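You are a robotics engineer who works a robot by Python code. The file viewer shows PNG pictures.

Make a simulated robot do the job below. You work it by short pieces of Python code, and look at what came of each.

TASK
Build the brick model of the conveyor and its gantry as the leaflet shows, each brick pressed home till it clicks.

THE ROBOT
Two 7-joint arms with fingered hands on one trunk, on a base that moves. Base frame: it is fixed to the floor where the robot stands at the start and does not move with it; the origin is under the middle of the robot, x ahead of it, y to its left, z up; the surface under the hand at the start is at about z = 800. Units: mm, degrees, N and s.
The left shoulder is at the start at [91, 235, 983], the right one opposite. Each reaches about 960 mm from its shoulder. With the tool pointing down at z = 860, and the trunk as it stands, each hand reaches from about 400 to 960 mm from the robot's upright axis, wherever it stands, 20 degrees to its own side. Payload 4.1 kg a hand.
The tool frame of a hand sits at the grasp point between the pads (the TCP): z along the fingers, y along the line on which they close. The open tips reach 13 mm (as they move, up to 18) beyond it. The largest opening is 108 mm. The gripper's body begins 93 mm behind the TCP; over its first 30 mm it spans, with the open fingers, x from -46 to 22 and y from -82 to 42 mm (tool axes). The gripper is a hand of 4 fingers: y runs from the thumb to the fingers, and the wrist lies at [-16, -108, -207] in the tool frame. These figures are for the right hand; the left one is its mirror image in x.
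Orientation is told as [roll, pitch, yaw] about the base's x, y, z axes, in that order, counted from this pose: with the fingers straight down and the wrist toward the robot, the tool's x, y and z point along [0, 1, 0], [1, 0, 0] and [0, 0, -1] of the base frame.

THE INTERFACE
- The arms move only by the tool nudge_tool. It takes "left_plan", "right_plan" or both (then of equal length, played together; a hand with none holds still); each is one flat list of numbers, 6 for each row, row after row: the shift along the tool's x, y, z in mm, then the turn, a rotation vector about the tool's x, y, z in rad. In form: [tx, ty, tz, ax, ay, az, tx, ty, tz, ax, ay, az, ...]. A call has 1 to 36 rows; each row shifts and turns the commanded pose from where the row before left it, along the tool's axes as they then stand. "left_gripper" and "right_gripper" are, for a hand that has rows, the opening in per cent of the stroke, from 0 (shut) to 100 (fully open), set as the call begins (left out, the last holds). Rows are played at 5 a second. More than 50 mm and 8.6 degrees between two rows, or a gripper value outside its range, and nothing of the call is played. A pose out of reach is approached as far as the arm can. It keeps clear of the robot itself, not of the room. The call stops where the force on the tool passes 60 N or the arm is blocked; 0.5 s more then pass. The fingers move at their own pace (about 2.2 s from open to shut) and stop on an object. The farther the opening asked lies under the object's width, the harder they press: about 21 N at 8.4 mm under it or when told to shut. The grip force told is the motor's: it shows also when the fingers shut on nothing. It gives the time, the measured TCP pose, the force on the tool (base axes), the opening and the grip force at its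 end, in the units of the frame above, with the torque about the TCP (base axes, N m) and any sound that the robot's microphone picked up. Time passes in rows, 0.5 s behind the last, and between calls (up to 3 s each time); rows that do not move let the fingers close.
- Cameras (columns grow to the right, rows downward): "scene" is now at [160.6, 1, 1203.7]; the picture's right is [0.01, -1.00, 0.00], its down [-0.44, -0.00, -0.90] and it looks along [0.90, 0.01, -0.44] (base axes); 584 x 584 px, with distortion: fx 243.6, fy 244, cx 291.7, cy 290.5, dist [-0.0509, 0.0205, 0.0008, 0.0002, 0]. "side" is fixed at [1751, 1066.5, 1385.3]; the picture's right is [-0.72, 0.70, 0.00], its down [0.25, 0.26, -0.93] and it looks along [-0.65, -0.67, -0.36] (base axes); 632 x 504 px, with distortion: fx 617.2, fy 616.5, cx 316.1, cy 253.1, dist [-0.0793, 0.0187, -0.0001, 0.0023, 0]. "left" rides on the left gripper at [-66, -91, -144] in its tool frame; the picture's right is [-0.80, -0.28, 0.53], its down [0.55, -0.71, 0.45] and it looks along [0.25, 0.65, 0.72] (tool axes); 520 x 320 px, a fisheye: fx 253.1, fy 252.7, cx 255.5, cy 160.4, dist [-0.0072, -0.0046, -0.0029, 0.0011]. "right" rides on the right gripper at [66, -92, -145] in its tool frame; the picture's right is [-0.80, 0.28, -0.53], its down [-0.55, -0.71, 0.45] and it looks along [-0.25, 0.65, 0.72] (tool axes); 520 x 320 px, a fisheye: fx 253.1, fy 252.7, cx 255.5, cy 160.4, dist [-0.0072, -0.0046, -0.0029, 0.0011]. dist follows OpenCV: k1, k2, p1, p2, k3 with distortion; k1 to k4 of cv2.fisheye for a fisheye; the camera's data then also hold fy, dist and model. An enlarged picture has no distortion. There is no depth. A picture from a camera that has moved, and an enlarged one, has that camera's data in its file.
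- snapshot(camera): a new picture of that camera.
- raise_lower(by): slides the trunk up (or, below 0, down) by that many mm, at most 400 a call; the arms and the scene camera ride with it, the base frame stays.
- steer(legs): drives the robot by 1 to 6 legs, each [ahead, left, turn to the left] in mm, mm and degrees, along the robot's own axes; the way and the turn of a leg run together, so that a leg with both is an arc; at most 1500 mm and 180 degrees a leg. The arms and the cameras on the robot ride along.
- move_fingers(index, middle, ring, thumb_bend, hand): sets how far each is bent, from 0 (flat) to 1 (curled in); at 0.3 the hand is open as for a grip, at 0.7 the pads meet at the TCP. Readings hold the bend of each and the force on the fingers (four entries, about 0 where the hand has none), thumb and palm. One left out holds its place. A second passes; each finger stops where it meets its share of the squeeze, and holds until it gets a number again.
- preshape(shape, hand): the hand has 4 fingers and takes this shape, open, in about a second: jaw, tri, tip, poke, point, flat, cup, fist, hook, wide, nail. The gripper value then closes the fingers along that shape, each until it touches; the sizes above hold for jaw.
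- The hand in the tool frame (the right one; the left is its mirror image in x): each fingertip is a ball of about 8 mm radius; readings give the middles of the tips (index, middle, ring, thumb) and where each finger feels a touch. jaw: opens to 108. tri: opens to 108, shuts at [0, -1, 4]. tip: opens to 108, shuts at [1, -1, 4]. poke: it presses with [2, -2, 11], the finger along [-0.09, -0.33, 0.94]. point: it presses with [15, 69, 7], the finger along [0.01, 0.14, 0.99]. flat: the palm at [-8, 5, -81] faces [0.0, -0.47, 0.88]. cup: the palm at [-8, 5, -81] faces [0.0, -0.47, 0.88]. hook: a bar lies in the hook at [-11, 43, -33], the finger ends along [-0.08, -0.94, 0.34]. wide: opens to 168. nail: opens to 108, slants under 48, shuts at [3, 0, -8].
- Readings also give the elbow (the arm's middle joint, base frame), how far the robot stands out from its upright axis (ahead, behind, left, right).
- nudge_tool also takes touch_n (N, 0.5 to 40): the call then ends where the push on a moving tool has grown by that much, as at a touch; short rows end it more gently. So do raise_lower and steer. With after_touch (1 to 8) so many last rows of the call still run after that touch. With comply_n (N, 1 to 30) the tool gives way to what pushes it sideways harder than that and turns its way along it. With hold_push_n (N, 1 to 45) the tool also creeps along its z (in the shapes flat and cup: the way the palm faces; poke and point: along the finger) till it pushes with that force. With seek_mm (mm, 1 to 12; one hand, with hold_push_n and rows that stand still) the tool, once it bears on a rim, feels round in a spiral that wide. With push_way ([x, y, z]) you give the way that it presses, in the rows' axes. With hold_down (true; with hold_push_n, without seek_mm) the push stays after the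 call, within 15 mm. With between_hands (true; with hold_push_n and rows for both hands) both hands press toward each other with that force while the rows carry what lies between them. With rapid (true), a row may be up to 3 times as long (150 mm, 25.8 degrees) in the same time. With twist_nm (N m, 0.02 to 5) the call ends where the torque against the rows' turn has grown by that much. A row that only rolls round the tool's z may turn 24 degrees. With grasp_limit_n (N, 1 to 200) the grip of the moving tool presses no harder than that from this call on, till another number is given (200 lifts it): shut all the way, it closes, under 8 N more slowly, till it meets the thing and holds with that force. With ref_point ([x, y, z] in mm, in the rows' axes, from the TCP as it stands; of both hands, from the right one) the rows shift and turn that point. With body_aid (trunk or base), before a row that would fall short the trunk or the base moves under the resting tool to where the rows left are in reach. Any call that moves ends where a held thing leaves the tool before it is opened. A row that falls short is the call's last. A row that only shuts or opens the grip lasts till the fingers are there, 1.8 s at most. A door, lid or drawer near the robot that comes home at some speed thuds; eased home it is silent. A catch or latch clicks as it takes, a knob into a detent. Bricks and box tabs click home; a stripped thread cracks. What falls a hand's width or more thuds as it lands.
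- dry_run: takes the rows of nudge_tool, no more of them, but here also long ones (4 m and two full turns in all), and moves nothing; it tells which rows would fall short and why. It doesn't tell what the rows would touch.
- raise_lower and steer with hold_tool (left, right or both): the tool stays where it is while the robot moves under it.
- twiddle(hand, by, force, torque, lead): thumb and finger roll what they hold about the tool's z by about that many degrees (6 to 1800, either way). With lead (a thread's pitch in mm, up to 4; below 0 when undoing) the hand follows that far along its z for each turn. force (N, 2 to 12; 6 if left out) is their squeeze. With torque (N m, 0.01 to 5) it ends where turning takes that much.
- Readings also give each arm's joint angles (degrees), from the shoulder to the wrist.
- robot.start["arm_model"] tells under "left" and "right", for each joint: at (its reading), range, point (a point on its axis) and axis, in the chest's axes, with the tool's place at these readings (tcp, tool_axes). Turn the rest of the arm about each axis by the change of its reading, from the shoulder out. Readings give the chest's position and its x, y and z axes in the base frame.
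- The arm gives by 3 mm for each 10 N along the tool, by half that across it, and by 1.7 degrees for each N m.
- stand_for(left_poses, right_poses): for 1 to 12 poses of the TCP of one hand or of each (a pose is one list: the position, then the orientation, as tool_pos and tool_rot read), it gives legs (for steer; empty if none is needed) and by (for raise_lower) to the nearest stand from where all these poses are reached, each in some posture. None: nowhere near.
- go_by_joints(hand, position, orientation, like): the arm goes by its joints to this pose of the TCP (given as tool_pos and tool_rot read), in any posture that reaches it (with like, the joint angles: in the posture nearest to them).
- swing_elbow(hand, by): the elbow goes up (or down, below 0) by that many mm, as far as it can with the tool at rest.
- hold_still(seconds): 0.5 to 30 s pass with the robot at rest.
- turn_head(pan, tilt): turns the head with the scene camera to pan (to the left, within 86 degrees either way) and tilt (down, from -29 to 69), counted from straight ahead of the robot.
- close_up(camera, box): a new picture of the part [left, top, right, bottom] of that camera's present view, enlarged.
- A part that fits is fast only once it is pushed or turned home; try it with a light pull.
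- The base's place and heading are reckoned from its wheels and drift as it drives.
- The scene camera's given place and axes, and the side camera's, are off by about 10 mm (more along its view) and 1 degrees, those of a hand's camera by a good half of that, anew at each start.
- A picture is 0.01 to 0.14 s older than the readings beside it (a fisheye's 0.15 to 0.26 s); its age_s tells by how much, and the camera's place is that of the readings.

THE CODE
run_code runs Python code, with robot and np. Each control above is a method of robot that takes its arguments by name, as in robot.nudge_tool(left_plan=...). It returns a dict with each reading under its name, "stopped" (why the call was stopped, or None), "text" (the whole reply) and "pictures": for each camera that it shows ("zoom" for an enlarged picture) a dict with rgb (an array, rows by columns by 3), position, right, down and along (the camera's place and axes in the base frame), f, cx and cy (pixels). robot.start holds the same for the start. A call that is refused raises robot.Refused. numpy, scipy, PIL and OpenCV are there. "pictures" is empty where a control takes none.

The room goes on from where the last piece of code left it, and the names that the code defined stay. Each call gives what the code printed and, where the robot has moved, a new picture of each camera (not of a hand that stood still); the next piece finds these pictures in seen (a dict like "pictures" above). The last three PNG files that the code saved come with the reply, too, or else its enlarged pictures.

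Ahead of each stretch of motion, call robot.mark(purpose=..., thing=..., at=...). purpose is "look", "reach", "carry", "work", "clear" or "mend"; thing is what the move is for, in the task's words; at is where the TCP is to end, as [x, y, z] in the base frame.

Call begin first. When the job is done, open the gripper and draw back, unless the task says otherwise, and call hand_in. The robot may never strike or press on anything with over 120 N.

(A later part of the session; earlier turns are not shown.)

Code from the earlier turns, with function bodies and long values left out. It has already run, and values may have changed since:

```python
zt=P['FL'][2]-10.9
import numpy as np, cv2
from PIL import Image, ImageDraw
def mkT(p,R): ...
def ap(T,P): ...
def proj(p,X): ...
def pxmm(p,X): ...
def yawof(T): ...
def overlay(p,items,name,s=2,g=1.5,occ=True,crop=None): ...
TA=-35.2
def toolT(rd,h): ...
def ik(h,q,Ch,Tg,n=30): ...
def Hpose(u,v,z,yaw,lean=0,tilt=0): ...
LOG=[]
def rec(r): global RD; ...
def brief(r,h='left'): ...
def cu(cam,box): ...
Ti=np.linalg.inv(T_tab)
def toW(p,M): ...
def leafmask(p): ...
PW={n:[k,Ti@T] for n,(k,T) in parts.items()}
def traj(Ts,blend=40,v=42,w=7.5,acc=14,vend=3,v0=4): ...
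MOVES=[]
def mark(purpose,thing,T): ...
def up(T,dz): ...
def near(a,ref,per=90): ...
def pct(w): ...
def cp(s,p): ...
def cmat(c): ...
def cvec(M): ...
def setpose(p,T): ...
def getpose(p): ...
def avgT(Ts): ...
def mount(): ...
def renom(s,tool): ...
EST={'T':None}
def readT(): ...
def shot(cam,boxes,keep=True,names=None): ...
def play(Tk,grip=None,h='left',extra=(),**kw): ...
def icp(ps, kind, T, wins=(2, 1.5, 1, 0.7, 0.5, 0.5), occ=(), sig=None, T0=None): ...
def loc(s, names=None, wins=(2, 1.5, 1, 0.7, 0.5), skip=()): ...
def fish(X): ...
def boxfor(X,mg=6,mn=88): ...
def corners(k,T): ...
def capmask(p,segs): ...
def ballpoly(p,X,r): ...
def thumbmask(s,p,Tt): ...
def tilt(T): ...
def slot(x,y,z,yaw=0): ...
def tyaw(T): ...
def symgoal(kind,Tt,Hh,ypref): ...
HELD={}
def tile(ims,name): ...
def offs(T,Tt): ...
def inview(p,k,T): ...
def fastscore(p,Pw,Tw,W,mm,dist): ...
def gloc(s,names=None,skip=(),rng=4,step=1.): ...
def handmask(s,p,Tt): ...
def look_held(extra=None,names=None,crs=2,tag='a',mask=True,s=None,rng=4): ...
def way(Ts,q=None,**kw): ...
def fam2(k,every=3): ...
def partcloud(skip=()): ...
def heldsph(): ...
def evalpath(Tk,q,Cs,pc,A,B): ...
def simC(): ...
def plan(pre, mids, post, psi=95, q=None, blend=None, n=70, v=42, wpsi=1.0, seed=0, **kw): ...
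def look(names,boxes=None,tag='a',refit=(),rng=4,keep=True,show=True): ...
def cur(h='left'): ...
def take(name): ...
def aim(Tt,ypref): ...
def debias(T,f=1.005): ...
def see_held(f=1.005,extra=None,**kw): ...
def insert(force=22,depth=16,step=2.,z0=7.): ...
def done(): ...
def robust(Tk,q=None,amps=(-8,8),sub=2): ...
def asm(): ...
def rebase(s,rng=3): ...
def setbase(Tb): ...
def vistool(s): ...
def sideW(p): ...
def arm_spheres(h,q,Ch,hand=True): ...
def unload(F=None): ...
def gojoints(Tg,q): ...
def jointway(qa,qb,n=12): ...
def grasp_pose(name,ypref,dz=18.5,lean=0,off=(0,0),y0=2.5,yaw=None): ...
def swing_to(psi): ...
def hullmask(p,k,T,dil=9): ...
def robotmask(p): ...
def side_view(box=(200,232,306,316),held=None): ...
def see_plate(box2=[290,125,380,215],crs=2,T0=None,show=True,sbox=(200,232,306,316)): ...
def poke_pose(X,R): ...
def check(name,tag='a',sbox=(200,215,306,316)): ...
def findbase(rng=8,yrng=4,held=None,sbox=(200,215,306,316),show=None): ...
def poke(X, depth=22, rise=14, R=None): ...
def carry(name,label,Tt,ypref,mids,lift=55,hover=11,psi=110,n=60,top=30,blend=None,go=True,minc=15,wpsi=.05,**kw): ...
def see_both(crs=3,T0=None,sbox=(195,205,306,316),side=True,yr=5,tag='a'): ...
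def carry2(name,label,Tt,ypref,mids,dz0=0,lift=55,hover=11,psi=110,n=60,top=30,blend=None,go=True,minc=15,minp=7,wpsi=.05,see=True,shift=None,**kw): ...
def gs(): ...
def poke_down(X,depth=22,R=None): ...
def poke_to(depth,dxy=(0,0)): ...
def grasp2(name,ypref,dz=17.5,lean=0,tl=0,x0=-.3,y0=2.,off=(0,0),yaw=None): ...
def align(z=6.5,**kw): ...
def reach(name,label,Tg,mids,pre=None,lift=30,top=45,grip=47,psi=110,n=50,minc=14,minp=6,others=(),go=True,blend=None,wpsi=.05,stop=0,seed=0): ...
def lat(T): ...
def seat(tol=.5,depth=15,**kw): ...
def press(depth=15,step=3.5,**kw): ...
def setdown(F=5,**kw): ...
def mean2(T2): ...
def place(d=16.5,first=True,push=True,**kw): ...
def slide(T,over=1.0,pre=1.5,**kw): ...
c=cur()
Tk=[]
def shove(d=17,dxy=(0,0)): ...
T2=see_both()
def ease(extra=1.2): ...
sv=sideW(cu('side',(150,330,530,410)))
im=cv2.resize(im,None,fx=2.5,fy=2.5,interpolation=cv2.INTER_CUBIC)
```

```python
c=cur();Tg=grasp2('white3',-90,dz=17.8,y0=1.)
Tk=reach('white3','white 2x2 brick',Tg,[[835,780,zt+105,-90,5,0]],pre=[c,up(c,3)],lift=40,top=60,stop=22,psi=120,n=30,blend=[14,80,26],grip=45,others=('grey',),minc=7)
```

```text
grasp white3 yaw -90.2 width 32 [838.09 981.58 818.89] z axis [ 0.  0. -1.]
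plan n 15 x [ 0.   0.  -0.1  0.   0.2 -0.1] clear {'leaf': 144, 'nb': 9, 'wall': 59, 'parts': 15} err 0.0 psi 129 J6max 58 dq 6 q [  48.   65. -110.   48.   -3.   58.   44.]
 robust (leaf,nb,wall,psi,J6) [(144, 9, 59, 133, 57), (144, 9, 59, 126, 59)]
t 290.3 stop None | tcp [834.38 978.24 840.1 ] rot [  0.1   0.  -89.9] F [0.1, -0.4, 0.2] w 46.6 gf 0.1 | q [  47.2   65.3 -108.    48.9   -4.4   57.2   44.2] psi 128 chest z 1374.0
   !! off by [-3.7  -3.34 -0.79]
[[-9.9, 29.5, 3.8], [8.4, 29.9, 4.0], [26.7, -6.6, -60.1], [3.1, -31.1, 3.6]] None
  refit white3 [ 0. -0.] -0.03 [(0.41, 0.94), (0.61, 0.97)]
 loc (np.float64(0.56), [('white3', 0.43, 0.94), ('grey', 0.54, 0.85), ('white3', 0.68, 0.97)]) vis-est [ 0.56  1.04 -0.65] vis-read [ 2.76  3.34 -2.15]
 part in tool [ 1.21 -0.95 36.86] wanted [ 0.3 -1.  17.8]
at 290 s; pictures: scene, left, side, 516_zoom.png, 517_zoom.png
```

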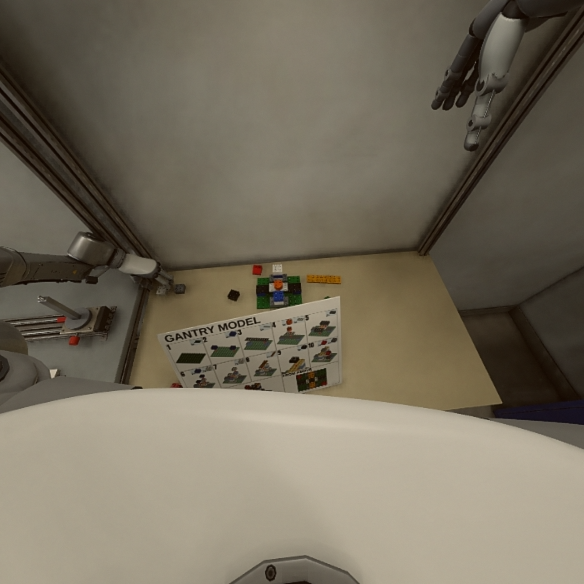

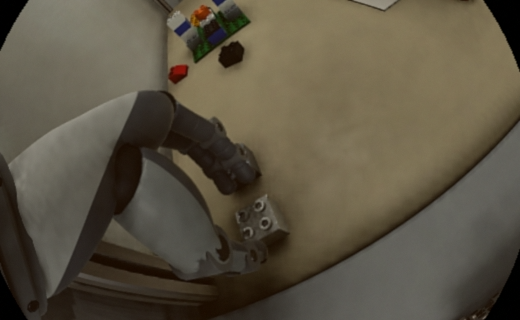

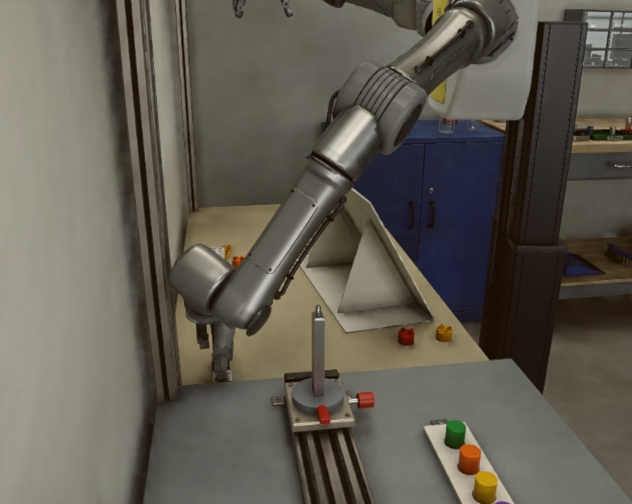

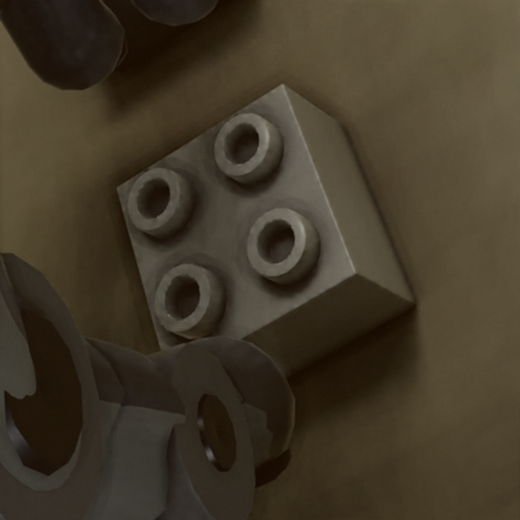

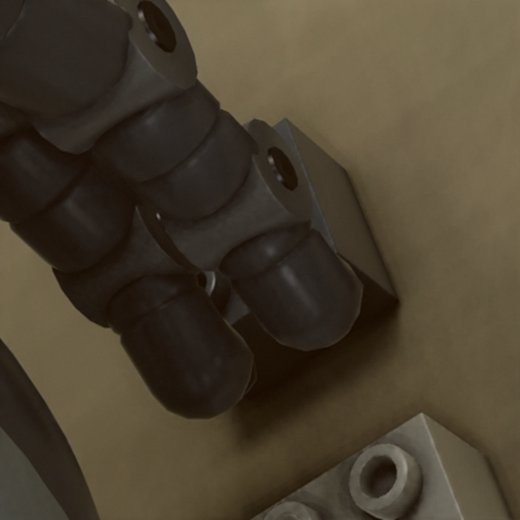

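```python
c=cur();Tg=grasp2('white3',-90,dz=17.3,y0=1.2);Tk=traj([c,Tg],v=10,acc=5);r=play(Tk)
if r['stopped'] is None and abs(r['left_wrist_force'][2])<2.5:
    findbase()
    T2=carry2('white3','white 2x2 brick',slot(0,-48,64),-92,[[770,760,zt+118,-91,0,0]],top=28,lift=60,n=30,hover=9.5,psi=118,minc=7,blend=[28,80,14])
```

```text
grasp white3 yaw -90.2 width 32 [838.08 981.37 818.39] z axis [ 0.  0. -1.]
t 291.4 stop None | tcp [834.77 977.17 821.9 ] rot [ -0.1   0.  -90.4] F [0.2, -0.1, -0.2] w 46.6 gf 0.2 | q [  45.5   61.8 -108.    43.3   -3.1   59.6   42.8] psi 127 chest z 1374.0
   !! off by [-3.31 -4.21  3.51]
 base shift [ 0.27 -0.04  0.06] score 0.45
 in tool [ 1.43 -3.11 19.31]
 place at [748.28 554.2  884.4 ] yaw -92.0
plan n 16 x [ 0.   0.   0.   0.   0.  -0.1] clear {'leaf': 80, 'nb': 9, 'wall': 60, 'parts': 24} err 0.0 psi 120 J6max 60 dq 9 q [  75.   47. -122.   96.  -21.    6.   88.]
 robust (leaf,nb,wall,psi,J6) [(80, 9, 60, 121, 4), (80, 9, 60, 119, 8)]
t 297.1 stop None | tcp [745.58 553.85 894.9 ] rot [ -0.1  -0.1 -92. ] F [0.3, -0.2, 0.6] w 24.1 gf 20.9 | q [  73.9   47.2 -121.3   96.2  -19.5    5.3   86.1] psi 120 chest z 1374.3
[11.2, 8.3, 0.0, 0.0, 19.6, 0.1] [[-8.1, 14.4, 5.1], [8.4, 13.6, 3.3], None, [1.0, -18.1, 3.2]]
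 loc 0.49 [0.84, 0.69, 0.92, 0.97, 0.96, 0.78, 0.6, 0.66, 0.74, 0.86, 0.85, 0.93, 0.95, 0.9, 0.89] vis-est [-0.54  0.22 -0.18] vis-read [ 2.16  0.57 -1.18]
 hand 0.58 [(0.45, 0.93)] ('offset', array([0.87, 0.64, 9.1 ]), 'rot', array([-0.95,  3.16, -1.74]))
 side (np.float64(0.44), [('base', 0.48, 0.75), ('blue2', 0.87, 0.88), ('blue4', 0.44, 0.73), ('blackP', 0.58, 0.66), ('whiteP', 0.57, 0.71), ('orange', 0.5, 0.54), ('greyL1', 0.39, 0.66), ('greyL2', 0.36, 0.76), ('white2', 0.29, 0.89), ('white4', 0.45, 0.76), ('blue1', 0.3, 0.86), ('blue3', 0.3, 0.78), ('white1', 0.45, 0.75)])
 both [(0.5, 0.93), (0.39, 0.87)] ('offset', array([0.94, 0.63, 9.21]), 'rot', array([-0.86,  3.12, -1.8 ]))
 in tool [ 1.1  -2.34 19.52]
at 297 s; pictures: scene, left, side
```

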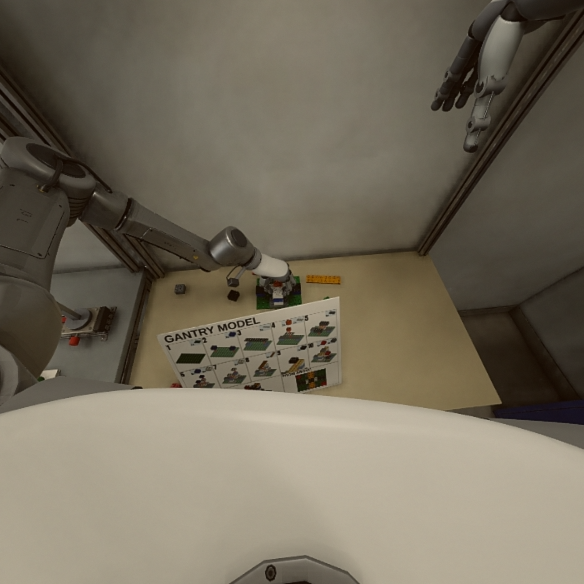

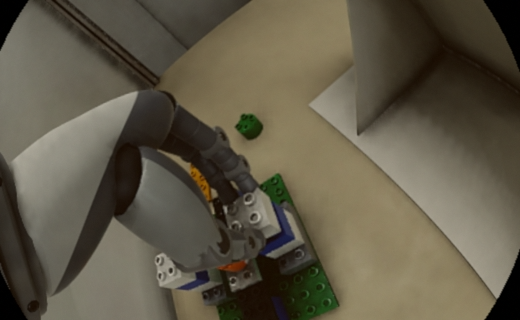

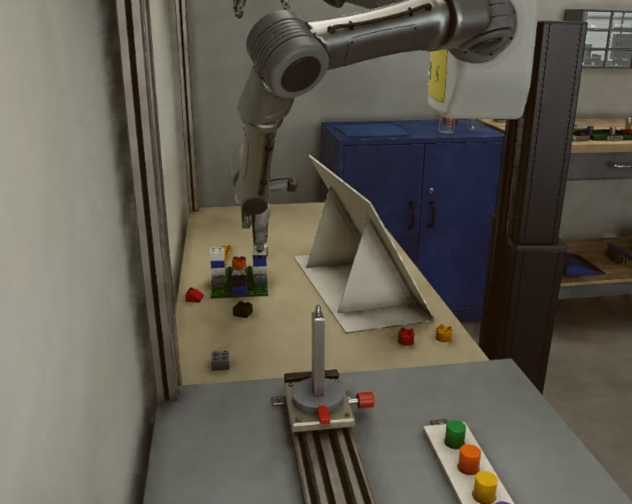

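```python
mean2(T2);T2=place(d=16)
```

```text
t 298.2 stop None | tcp [747.42 554.53 893.9 ] rot [ -3.3  -0.8 -90.3] F [-0.1, 0.6, 0.1] w 23.4 gf 20.8 | q [  72.7   47.1 -120.1   94.2  -17.4    8.5   86.6] psi 119 chest z 1374.3
 loc 0.49 [0.84, 0.67, 0.89, 0.95, 0.96, 0.77, 0.55, 0.68, 0.71, 0.83, 0.84, 0.92, 0.85, 0.91] vis-est [0.15 0.19 0.6 ] vis-read [ 2.54  0.94 -2.38]
 hand 0.58 [(0.42, 0.91)] ('offset', array([ 0.05, -0.36,  6.71]), 'rot', array([-0.44, -0.85, -0.12]))
 side (np.float64(0.44), [('base', 0.47, 0.75), ('blue2', 0.91, 0.87), ('blue4', 0.43, 0.72), ('blackP', 0.57, 0.66), ('whiteP', 0.55, 0.71), ('orange', 0.48, 0.56), ('greyL1', 0.36, 0.62), ('greyL2', 0.34, 0.77), ('white2', 0.25, 0.89), ('white4', 0.43, 0.78), ('blue1', 0.3, 0.87), ('blue3', 0.26, 0.84), ('white1', 0.46, 0.73)])
 both [(0.43, 0.9), (0.34, 0.83)] ('offset', array([ 0.2 , -0.53,  7.06]), 'rot', array([-0.4 , -0.89, -0.13]))
 in tool [ 0.9  -2.44 19.67]
t 300.4 stop stopped in row 9 (left hand): the force on the tool changed by as much as was asked; the commanded pose now lies on the row's line, as far along as the tool got | tcp [747.16 554.72 888.9 ] rot [ -2.5  -1.4 -89.9] F [0.3, -1.0, -0.4] w 23.5 gf 21.0 | q [  71.4   47.5 -119.2   94.5  -17.8    7.1   85.8] psi 118 chest z 1374.2
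   > stopped in row 9 (left hand): the force on the tool changed by as much as was asked; the commanded pose now lies on the row's line, as far along as the tool got
 loc 0.48 [0.83, 0.7, 0.9, 0.95, 0.95, 0.79, 0.57, 0.69, 0.7, 0.82, 0.84, 0.9, 0.89, 0.91] vis-est [ 0.47 -1.82 -0.07] vis-read [ 2.67  0.48 -1.57]
 hand 0.58 [(0.43, 0.92)] ('offset', array([ 0.01, -0.13,  2.75]), 'rot', array([ 0.24, -0.08,  0.1 ]))
 side (np.float64(0.44), [('base', 0.44, 0.76), ('blue2', 0.75, 0.75), ('blue4', 0.52, 0.56), ('blackP', 0.5, 0.67), ('whiteP', 0.51, 0.69), ('orange', 0.47, 0.53), ('greyL1', 0.36, 0.62), ('greyL2', 0.32, 0.78), ('white2', 0.26, 0.9), ('white4', 0.46, 0.77), ('blue1', 0.31, 0.83), ('blue3', 0.21, 0.94), ('white1', 0.48, 0.72)])
 both [(0.45, 0.92), (0.39, 0.78)] ('offset', array([ 0.15, -0.28,  3.04]), 'rot', array([ 0.29, -0.11,  0.08]))
 in tool [ 0.76 -2.66 19.42]
[-0.01  0.13  2.75] [-0.14  0.28  3.04]
t 301.9 stop None | tcp [747.18 553.14 882.9 ] rot [ -2.4  -1.6 -89.8] F [-1.0, 3.1, 24.2] w 26.3 gf 20.2 | q [  70.2   46.9 -118.5   93.   -17.6    7.6   85. ] psi 118 chest z 1373.7
   !! off by [-2.66 -2.06 11.57]
   > heard: click
[[-9.3, 17.3, 3.4], [9.5, 17.5, 2.5], [27.0, -3.9, -70.9], [0.4, -24.2, 1.8]] [12.5, 11.0, 0.0, 0.0, 24.2, 0.1]
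 loc 0.49 [0.84, 0.62, 0.93, 0.95, 0.96, 0.79, 0.56, 0.7, 0.7, 0.89, 0.83, 0.9, 0.85, 0.89] vis-est [ 0.7  -1.12  0.43] vis-read [ 2.9   1.18 -1.07]
 hand 0.56 [(0.44, 0.93)] ('offset', array([-0.08,  0.01, -0.34]), 'rot', array([-0.11,  0.11, -0.14]))
 side (np.float64(0.44), [('base', 0.45, 0.75), ('blue2', 0.86, 0.75), ('blue4', 0.63, 0.69), ('blackP', 0.53, 0.69), ('whiteP', 0.44, 0.69), ('orange', 0.48, 0.54), ('greyL1', 0.4, 0.64), ('greyL2', 0.31, 0.78), ('white2', 0.26, 0.9), ('white4', 0.47, 0.75), ('blue1', 0.32, 0.83), ('blue3', 0.15, 0.93), ('white1', 0.48, 0.72)])
 both [(0.46, 0.93), (0.34, 0.84)] ('offset', array([ 0.06, -0.15, -0.02]), 'rot', array([-0.07,  0.1 , -0.16]))
 in tool [ 0.48 -3.36 17.  ]
CLICK [ 0.08 -0.01 -0.34] [-0.06  0.15 -0.02]
at 302 s; pictures: scene, left, side
```

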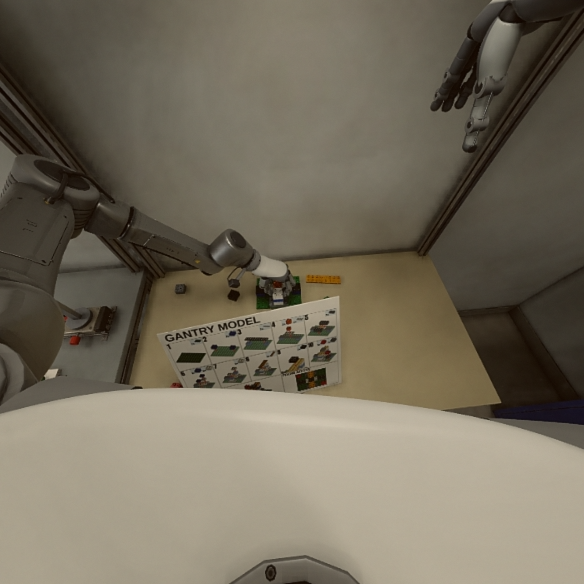

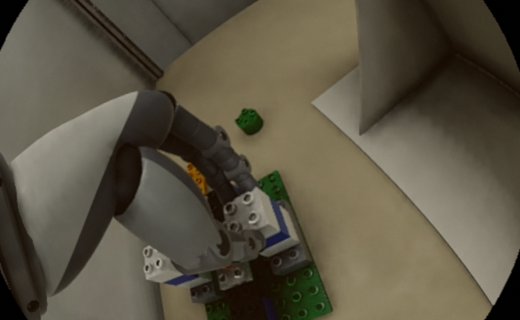

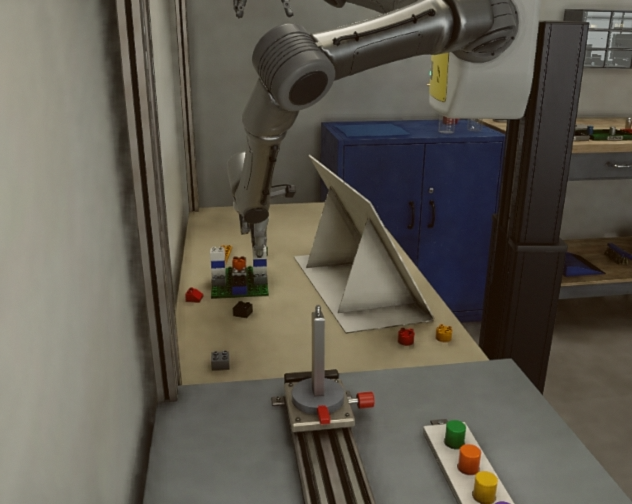

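```python
def br(p,g=.5,s=2): 
    a=np.clip((p['rgb']/255.)**g*255,0,255).astype(np.uint8);return cv2.resize(a,None,fx=s,fy=s,interpolation=cv2.INTER_CUBIC)
TH={};TH['T']=cur();TH['tips']=RD['left_fingertips']
TH['sc']=toW(cu('scene',(235,255,305,325)),Ti);TH['r']=toW(cu('right',(20,130,130,240)),Ti);TH['l']=shot('left',[(100,110,300,310)],keep=False)
Image.fromarray(br(TH['sc'],s=1.7)).save('b.png');Image.fromarray(br(TH['r'],s=1.7)).save('c.png');Image.fromarray(br(TH['l']['pics'][0],s=1.9)).save('d.png')
```

```text
at 302 s; pictures: b.png, c.png, d.png
```

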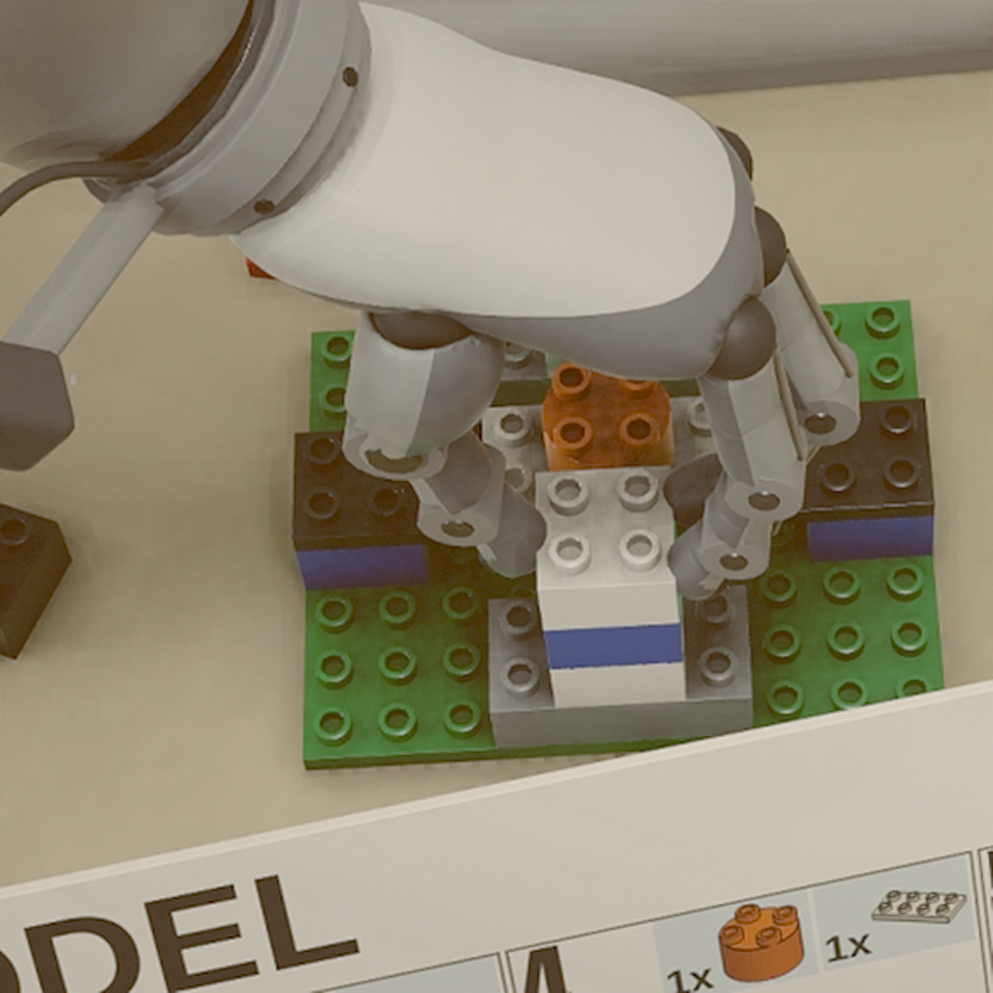

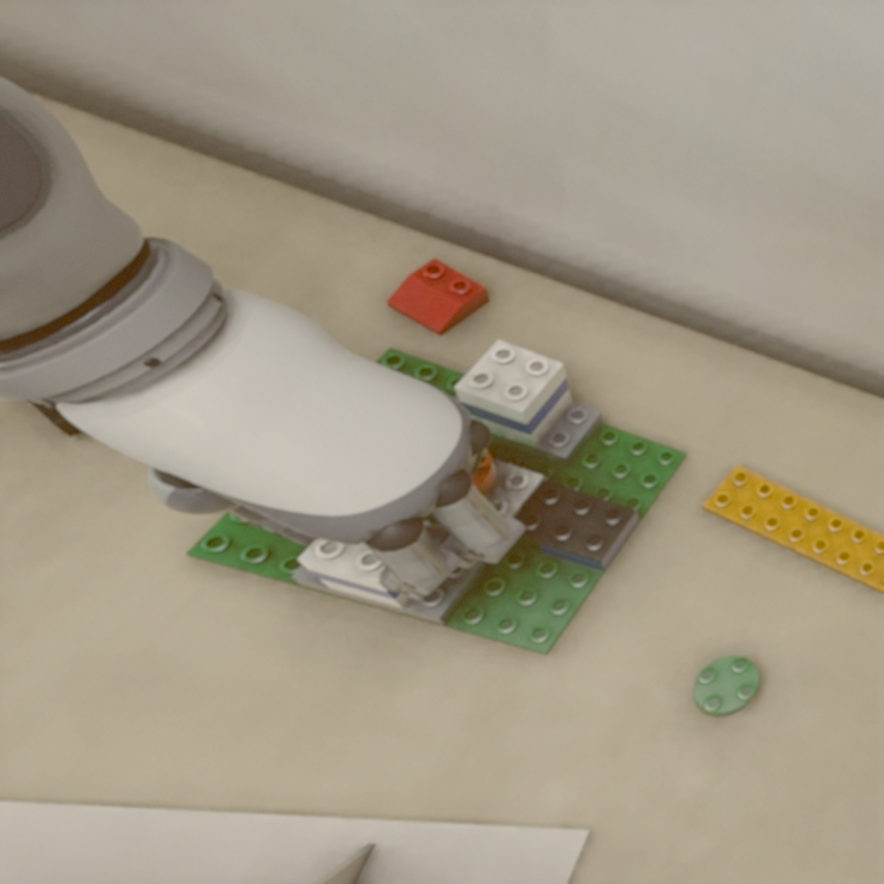

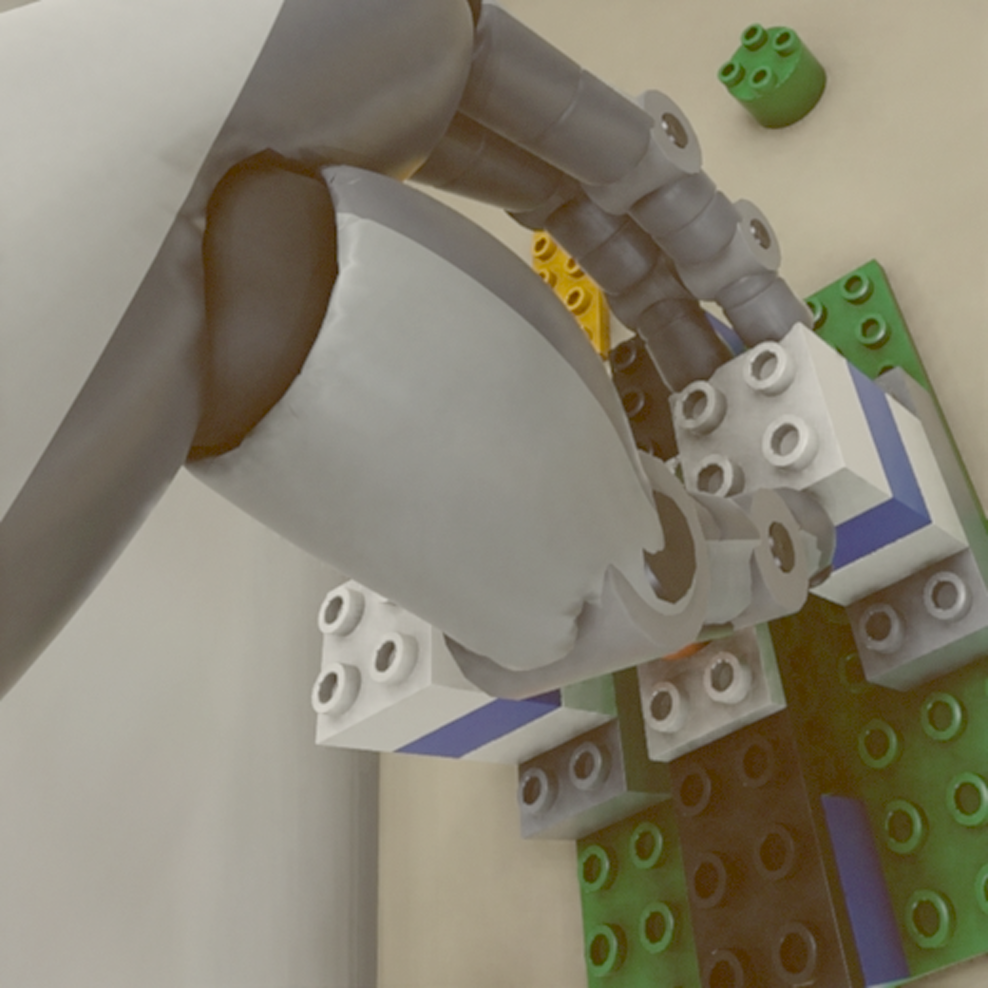

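```python
p=TH['sc'];p['mask']=robotmask(p)|leafmask(p)
s=dict(cam='side0',pics=[p],c=np.zeros(6),names=None,tool=up(PW['base'][1],20));st=gloc(s,names=asm(),rng=22,step=1.5);sc=cp(s,p);print(st)
TH['l']['c']=HELD['s']['c'];lc=cp(TH['l'],TH['l']['pics'][0]);Ti_=np.linalg.inv(TH['T'])
def rayof(p,x): 
    d=np.array(p['right'])*(x[0]-p['cx'])/p['f']+np.array(p['down'])*(x[1]-p['cy'])/p['f']+np.array(p['along']);return np.array(p['position']),d/np.linalg.norm(d)
def tri2(a,b):
    A=sum(np.eye(3)-np.outer(d,d) for o,d in(a,b));B=sum((np.eye(3)-np.outer(d,d))@o for o,d in(a,b));X=np.linalg.solve(A,B);return X,np.linalg.norm(np.cross(X-a[0],a[1]))
for n,a,b in [('thIP',(456,528),(783,547)),('thMP',(395,460),(671,548)),('ixDIP',(732,561),(758,233)),('ixPIP',(764,500),(672,131)),('corner',(677,589),(829,464))]:
    X,e=tri2(rayof(sc,(np.array(a)+.5)/1.7-.5),rayof(lc,(np.array(b)+.5)/1.9-.5));print(n,ap(Ti_,X).round(1),round(e,1),'px/mm',round(pxmm(sc,X)*1.7,2))
print(TH['tips'],HELD['H'][:3,3])
overlay(sc,[PW[n] for n in asm()],'b.png',s=1.5,g=1.6);pass
```

```text
(np.float64(0.42), [('base', 0.32, 0.75), ('blue2', 0.53, 0.92), ('blue4', 0.32, 0.82), ('blackP', 0.43, 0.63), ('orange', 0.35, 0.45), ('greyL2', 0.28, 0.85), ('white2', 0.28, 0.96), ('blue3', 0.43, 0.3)])
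thIP [ -9.5 -35.1 -21.2] 0.1 px/mm 4.47
thMP [-13.  -44.2 -55. ] 0.1 px/mm 4.66
ixDIP [-20.2  25.6 -13.7] 0.2 px/mm 4.47
ixPIP [-21.8  33.9 -39.4] 0.2 px/mm 4.6
corner [10.2 10.5 48.4] 2.2 px/mm 4.1
[[-9.3, 17.3, 3.4], [9.5, 17.5, 2.5], [27.0, -3.9, -70.9], [0.4, -24.2, 1.8]] [ 0.48 -3.36 17.  ]
at 302 s; pictures: b.png
```

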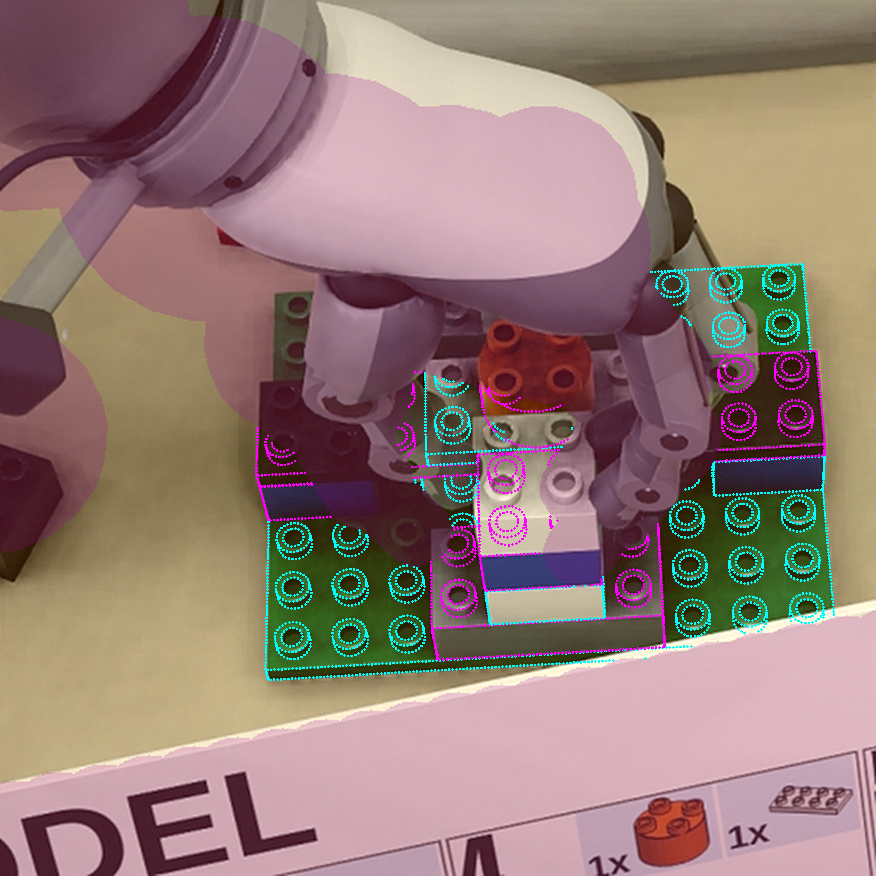

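```python
ease();done();findbase();c=cur()
for l in LOG:
    if 66<l['clock']<116: print(l['clock'],(Ti@toolT(l,'left'))[:3,3].round(1),np.array(l['left_tool_rot'])-[0,0,TA],l['left_shape'],l['left_grip_width'],l['left_wrist_force'][2],l.get('heard'))
k,T=PW['yellowP'];yw=near(yawof(T)+90,-8,180);Tg=Hpose(T[0,3],T[1,3],zt+2.5,yw)@mkT([-4,0,0],np.eye(3));print(Tg[:3,3],yw)
c2=up(c,36);q0=ik('left',np.array(RD['left_joint angles']),simC(),c2)[0]
Tk,q1,cl=plan([c2],[[800,460,zt+125,-50,0,0]],[up(Tg,50),up(Tg,10)],q=q0,psi=125,n=60,wpsi=.05,wj=0,blend=[80,25]);robust(Tk,q=q0)
```

```text
t 302.8 stop None | tcp [748.05 553.64 884.1 ] rot [ -2.4  -1.5 -89.8] F [-1.8, 0.2, 3.1] w 24.2 gf 21.0 | q [  70.7   47.1 -118.8   93.7  -17.6    7.2   85.2] psi 118 chest z 1374.9
 base shift [ 0.05  0.79 -0.15] score 0.46
67.4 [778.9 881.2 813.1] [0.1 0.3 0. ] tri 43.0 0.9 None
69.1 [778.6 878.9 813.8] [0.1 0.3 0. ] tri 24.4 4.9 None
70.5 [778.7 877.3 828.8] [0.1 0.3 0. ] tri 10.2 0.8 None
71.8 [777.4 878.8 849.3] [0.2 0.3 0. ] tri 0.0 0.2 None
72.7 [777.3 878.6 849.2] [0.1 0.3 0. ] nail 104.7 0.1 None
74.8 [777.4 878.7 849.2] [0.1 0.3 0. ] nail 41.4 0.3 None
76.3 [778.1 885.6 810.5] [ 0.  -0.2 -0.6] nail 41.0 -0.4 None
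77.3 [778.6 886.6 804.7] [ 0.1 -0.2 -0.6] nail 41.0 0.2 None
79.7 [779.5 886.3 805.7] [ 0.1 -0.3 -0.6] nail 24.6 3.8 None
81.2 [780.  885.2 843.6] [ 0.1 -0.2 -0.6] nail 24.5 0.3 None
85.1 [777.3 560.2 849.6] [-4.   0.   2.6] nail 24.5 0.2 None
87.7 [780.  562.1 834.6] [-9.5 -0.1  2.5] nail 24.7 -0.4 None
90.0 [780.2 559.6 868.2] [-9.6 -0.3  2.7] nail 43.2 -0.3 None
91.6 [780.  559.7 868. ] [-9.5 -0.2  2.7] poke 0.0 -0.2 None
95.1 [779.  559.7 840.7] [-9.7 -0.8  2.6] poke 0.0 36.6 click
96.6 [779.5 565.3 867.4] [-9.5 -0.8  2.5] poke 0.0 -0.1 None
97.5 [779.5 565.2 867.3] [-9.5 -0.9  2.5] nail 103.9 -0.1 None
102.0 [617.6 875.3 807.2] [ -0.2  -0.1 -87.3] nail 42.3 0.5 None
102.6 [614.8 870.9 805.3] [  0.3   0.3 -87.3] nail 42.3 0.1 None
103.4 [614.6 870.5 802.2] [  0.3   0.2 -87.3] nail 42.3 -0.8 None
105.4 [616.1 870.6 802.4] [  0.3   0.1 -87.3] nail 25.0 2.9 None
110.5 [787.1 561.8 846.9] [0.7 0.8 0.6] nail 24.0 -0.1 None
112.9 [787.  560.3 839. ] [-6.9 -0.1  2.4] nail 24.0 -0.2 None
115.0 [788.1 560.7 872.8] [-1.8 -0.4  2. ] nail 43.4 1.0 None
115.9 [788.2 560.8 872.7] [-1.8 -0.2  2.1] tri 103.8 0.0 None
[835.81 382.94 803.59] -8.448299507597184
plan n 15 x [ 0.  -0.   0.  -0.  -0.1  0.3] clear {'leaf': 57, 'nb': 155, 'wall': 60, 'parts': 21} err 0.0 psi 117 J6max 7 dq 7 q [  76.    8. -126.   75.   33.  -51.  129.]
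 robust (leaf,nb,wall,psi,J6) [(53, 155, 60, 110, -54), (60, 155, 60, 123, -49)]
at 303 s; pictures: scene, side, 543_zoom.png
```

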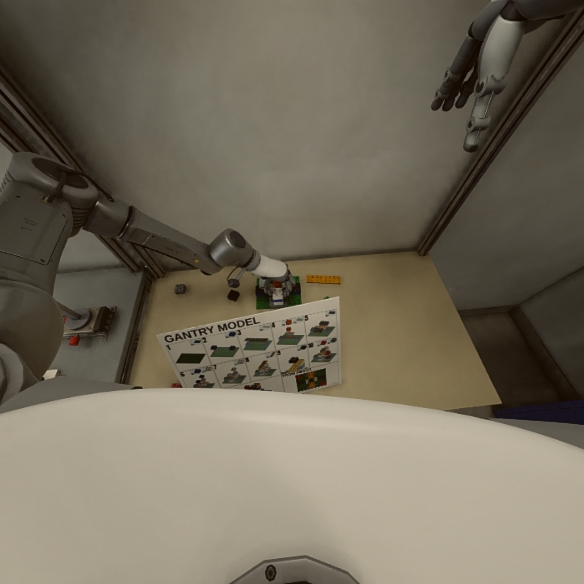

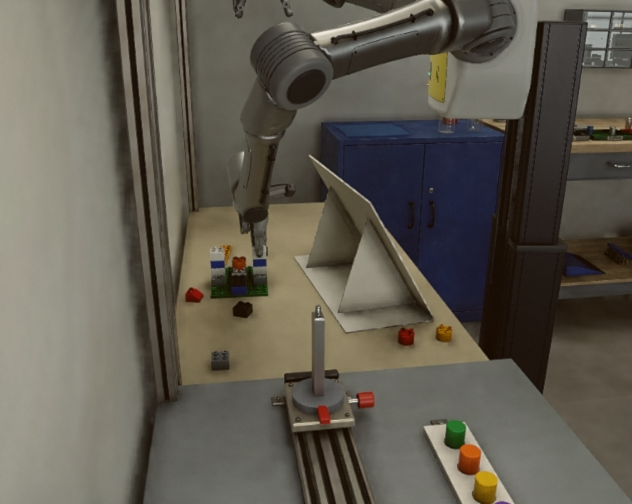

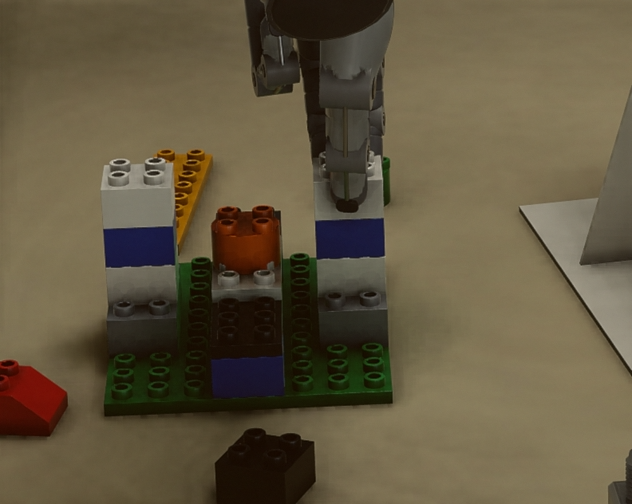

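```python
for l in LOG:
    if l['clock'] in(79.7,81.2,85.1,105.4,110.5): print(l['clock'],l['left_touch'],l['left_finger forces'],l['left_finger_force'])
print([(round(np.linalg.norm(m[4][-1][:3,3]-m[2][:3,3]),1),len(m[4])) for m in MOVES[-3:]])
c=cur();mark('clear','white 2x2 brick',up(c,36))
r=play([c,up(c,3),up(c,14),up(c,28),up(c,36)],grip=pct(47))
mark('reach','yellow 2x8 plate',Tg)
r=rec(robot.preshape(shape='nail',hand='left'));brief(r);findbase();EST['T']=None
c=cur();Tk,q1,cl=plan([c],[[800,460,zt+125,-50,0,0]],[up(Tg,50),up(Tg,10)],psi=125,n=40,wpsi=.05,wj=0,blend=[80,25]);m=robust(Tk)
if m>15 and cl['parts']>8:
    r=play(Tk+[Tk[-1]],grip=pct(42));print(r['left_fingertips'])
    look(None,boxes=[boxfor(corners(*PW['yellowP'])),boxfor(corners(*PW['green']))],refit=['yellowP']);print((np.linalg.inv(cur())@PW['yellowP'][1])[:3,3])
```

```text
79.7 [[3.0, 16.0, -0.9], None, None, [5.2, -16.0, -1.2]] [6.1, 0.0, 0.0, 0.0, 5.4, 0.0] 4.7
81.2 [[4.6, 16.5, -0.5], None, None, [4.9, -16.2, -0.8]] [5.2, 0.0, 0.0, 0.0, 5.2, 0.0] 4.6
85.1 [[4.6, 16.2, 0.3], None, None, [5.3, -16.7, -1.1]] [5.0, 0.0, 0.0, 0.1, 5.0, 0.1] 4.7
105.4 [[-1.1, 16.6, -3.1], None, None, [3.3, -15.2, -1.9]] [5.3, 0.0, 0.1, 0.0, 4.1, 0.0] 4.9
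110.5 [[2.7, 16.5, -0.3], None, None, [5.2, -14.7, -1.0]] [4.8, 0.0, 0.0, 0.0, 4.8, 0.1] 6.5
[(np.float64(9.9), 9), (np.float64(16.0), 5), (np.float64(10.6), 2)]
t 305.2 stop None | tcp [746.66 552.66 919.9 ] rot [ -2.4  -1.5 -89.8] F [0.7, 0.2, 0.2] w 46.9 gf 0.2 | q [  75.7   49.3 -121.1   98.5  -17.1    6.5   87.4] psi 120 chest z 1375.1
   !! off by [-3.59 -3.28  2.23]
t 306.1 stop None | tcp [746.74 552.71 919.6 ] rot [ -2.4  -1.5 -89.9] F [0.1, 0.6, -0.4] w 98.8 gf 0.0 | q [  75.7   49.3 -121.1   98.4  -17.1    6.6   87.4] psi 120 chest z 1375.1
 base shift [-0.02  0.01 -0.03] score 0.46
plan n 15 x [0. 0. 0. 0. 0. 0.] clear {'leaf': 54, 'nb': 155, 'wall': 60, 'parts': 21} err 0.0 psi 112 J6max 7 dq 7 q [  73.   10. -122.   74.   31.  -53.  126.]
 robust (leaf,nb,wall,psi,J6) [(51, 155, 60, 105, -56), (57, 155, 60, 118, -51)]
t 311.8 stop None | tcp [834.17 382.11 813.9 ] rot [-0.1  0.3 -8.6] F [-0.6, -0.4, 0.3] w 41.9 gf 0.1 | q [  71.8   10.9 -118.8   75.6   30.   -55.1  123.2] psi 108 chest z 1369.2
[[0.2, 29.2, -8.2], [10.2, -3.7, -50.9], [27.4, -8.9, -59.4], [0.9, -29.1, -9.4]]
  refit yellowP [ 0.03 -0.02] -0.03 [(0.28, 0.82)]
 loc (np.float64(0.48), [('yellowP', 0.3, 0.82), ('green', 0.89, 0.96)]) vis-est [-1.87  1.44  0.25] vis-read [-0.24  2.26 -0.07]
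[ 2.83  2.15 12.74]
at 312 s; pictures: scene, left, side, a.png
```

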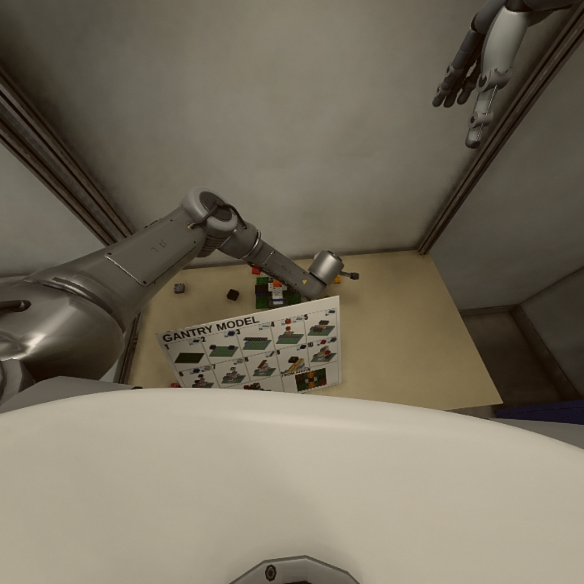

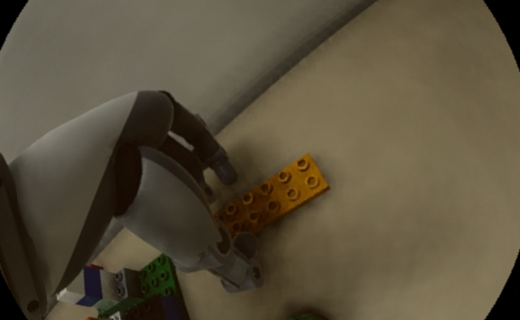

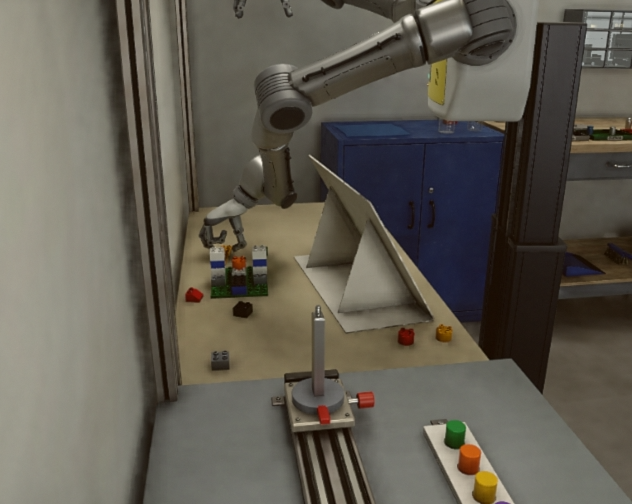

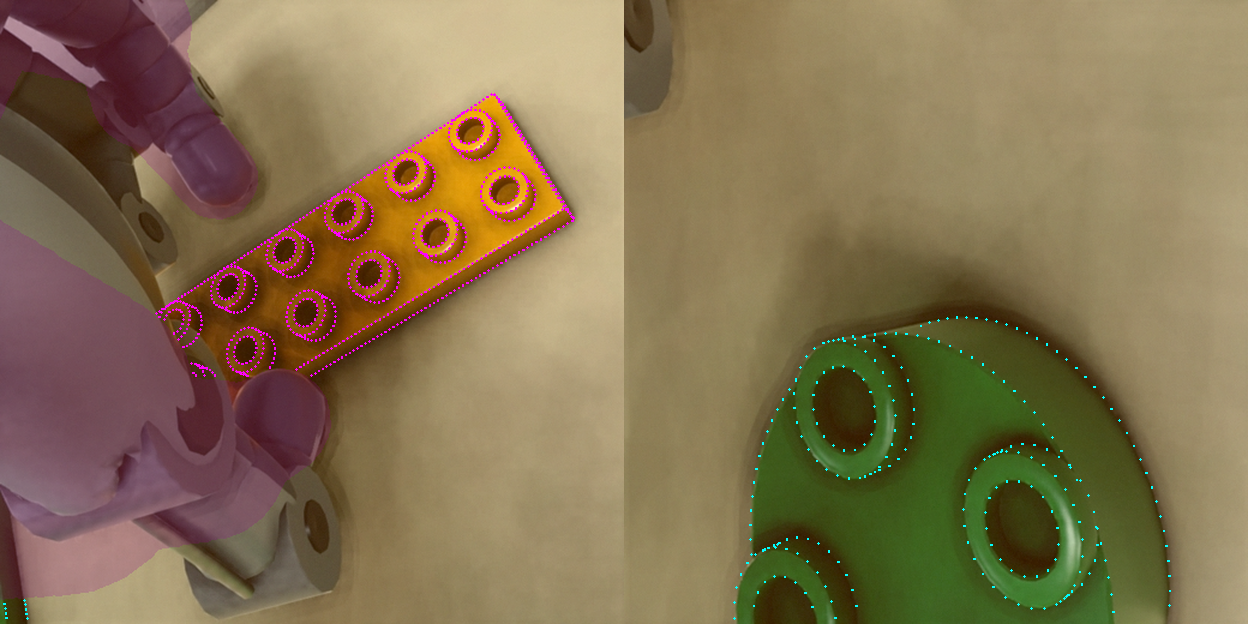

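```python
k,T=PW['yellowP'];yw=near(yawof(T)+90,-8,180);Tg=Hpose(T[0,3],T[1,3],zt+2.3,yw)@mkT([-4.2,0,0],np.eye(3));c=cur()
mark('reach','yellow 2x8 plate',Tg)
r=play([up(Tg,7),up(Tg,3),Tg])
r=play([cur()]*3,hold_push_n=3)
r=play([cur()]*3,grip=0,grasp_limit_n=5.5,hold_push_n=3);print(r['left_fingertips'],r['left_touch'],r['left_finger forces'])
EST['T']=None
look(None,boxes=[boxfor(corners(*PW['yellowP'])),boxfor(corners(*PW['base']))],refit=['yellowP']);print((np.linalg.inv(cur())@PW['yellowP'][1])[:3,3])
```

```text
t 312.7 stop None | tcp [834.32 380.51 805.2 ] rot [ 0.1 -0.2 -8.5] F [0.2, -0.2, -0.3] w 41.9 gf 0.1 | q [  70.5    9.8 -119.    72.9   29.3  -54.3  122.9] psi 108 chest z 1369.2
t 313.7 stop None | tcp [833.77 380.24 801.8 ] rot [ 0.1 -0.2 -8.5] F [0.3, 1.4, 0.0] w 41.9 gf 0.0 | q [  70.1    9.6 -119.    72.4   29.   -54.2  123. ] psi 107 chest z 1369.2
t 315.7 stop None | tcp [835.11 379.23 802.  ] rot [ 0.1 -0.2 -8.4] F [-0.5, 1.0, 3.7] w 27.1 gf 4.9 | q [  70.1    9.5 -119.    72.2   29.   -54.1  122.9] psi 107 chest z 1369.2
[[-2.6, 20.4, -8.6], [9.2, -3.7, -59.3], [26.6, -6.0, -68.1], [0.3, -22.2, -8.8]] [[-2.6, 16.0, -3.2], None, None, [2.5, -15.8, -3.3]] [3.9, 0.0, 0.0, 0.0, 4.8, 0.1]
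  refit yellowP [ 0.16 -0.09] -0.26 [(0.31, 0.76)]
 loc (np.float64(0.49), [('yellowP', 0.37, 0.77), ('base', 0.31, 0.73), ('blue4', 0.5, 0.66), ('blackP', 0.42, 0.86), ('whiteP', 0.44, 0.88), ('orange', 0.65, 0.78), ('greyL1', 0.55, 0.89), ('white4', 0.9, 0.65), ('blue1', 0.27, 0.65)]) vis-est [-0.88  1.38 -0.44] vis-read [ 1.32  3.68 -1.94]
[ 3.87 -0.41 -1.02]
at 316 s; pictures: scene, left, side, a.png
```

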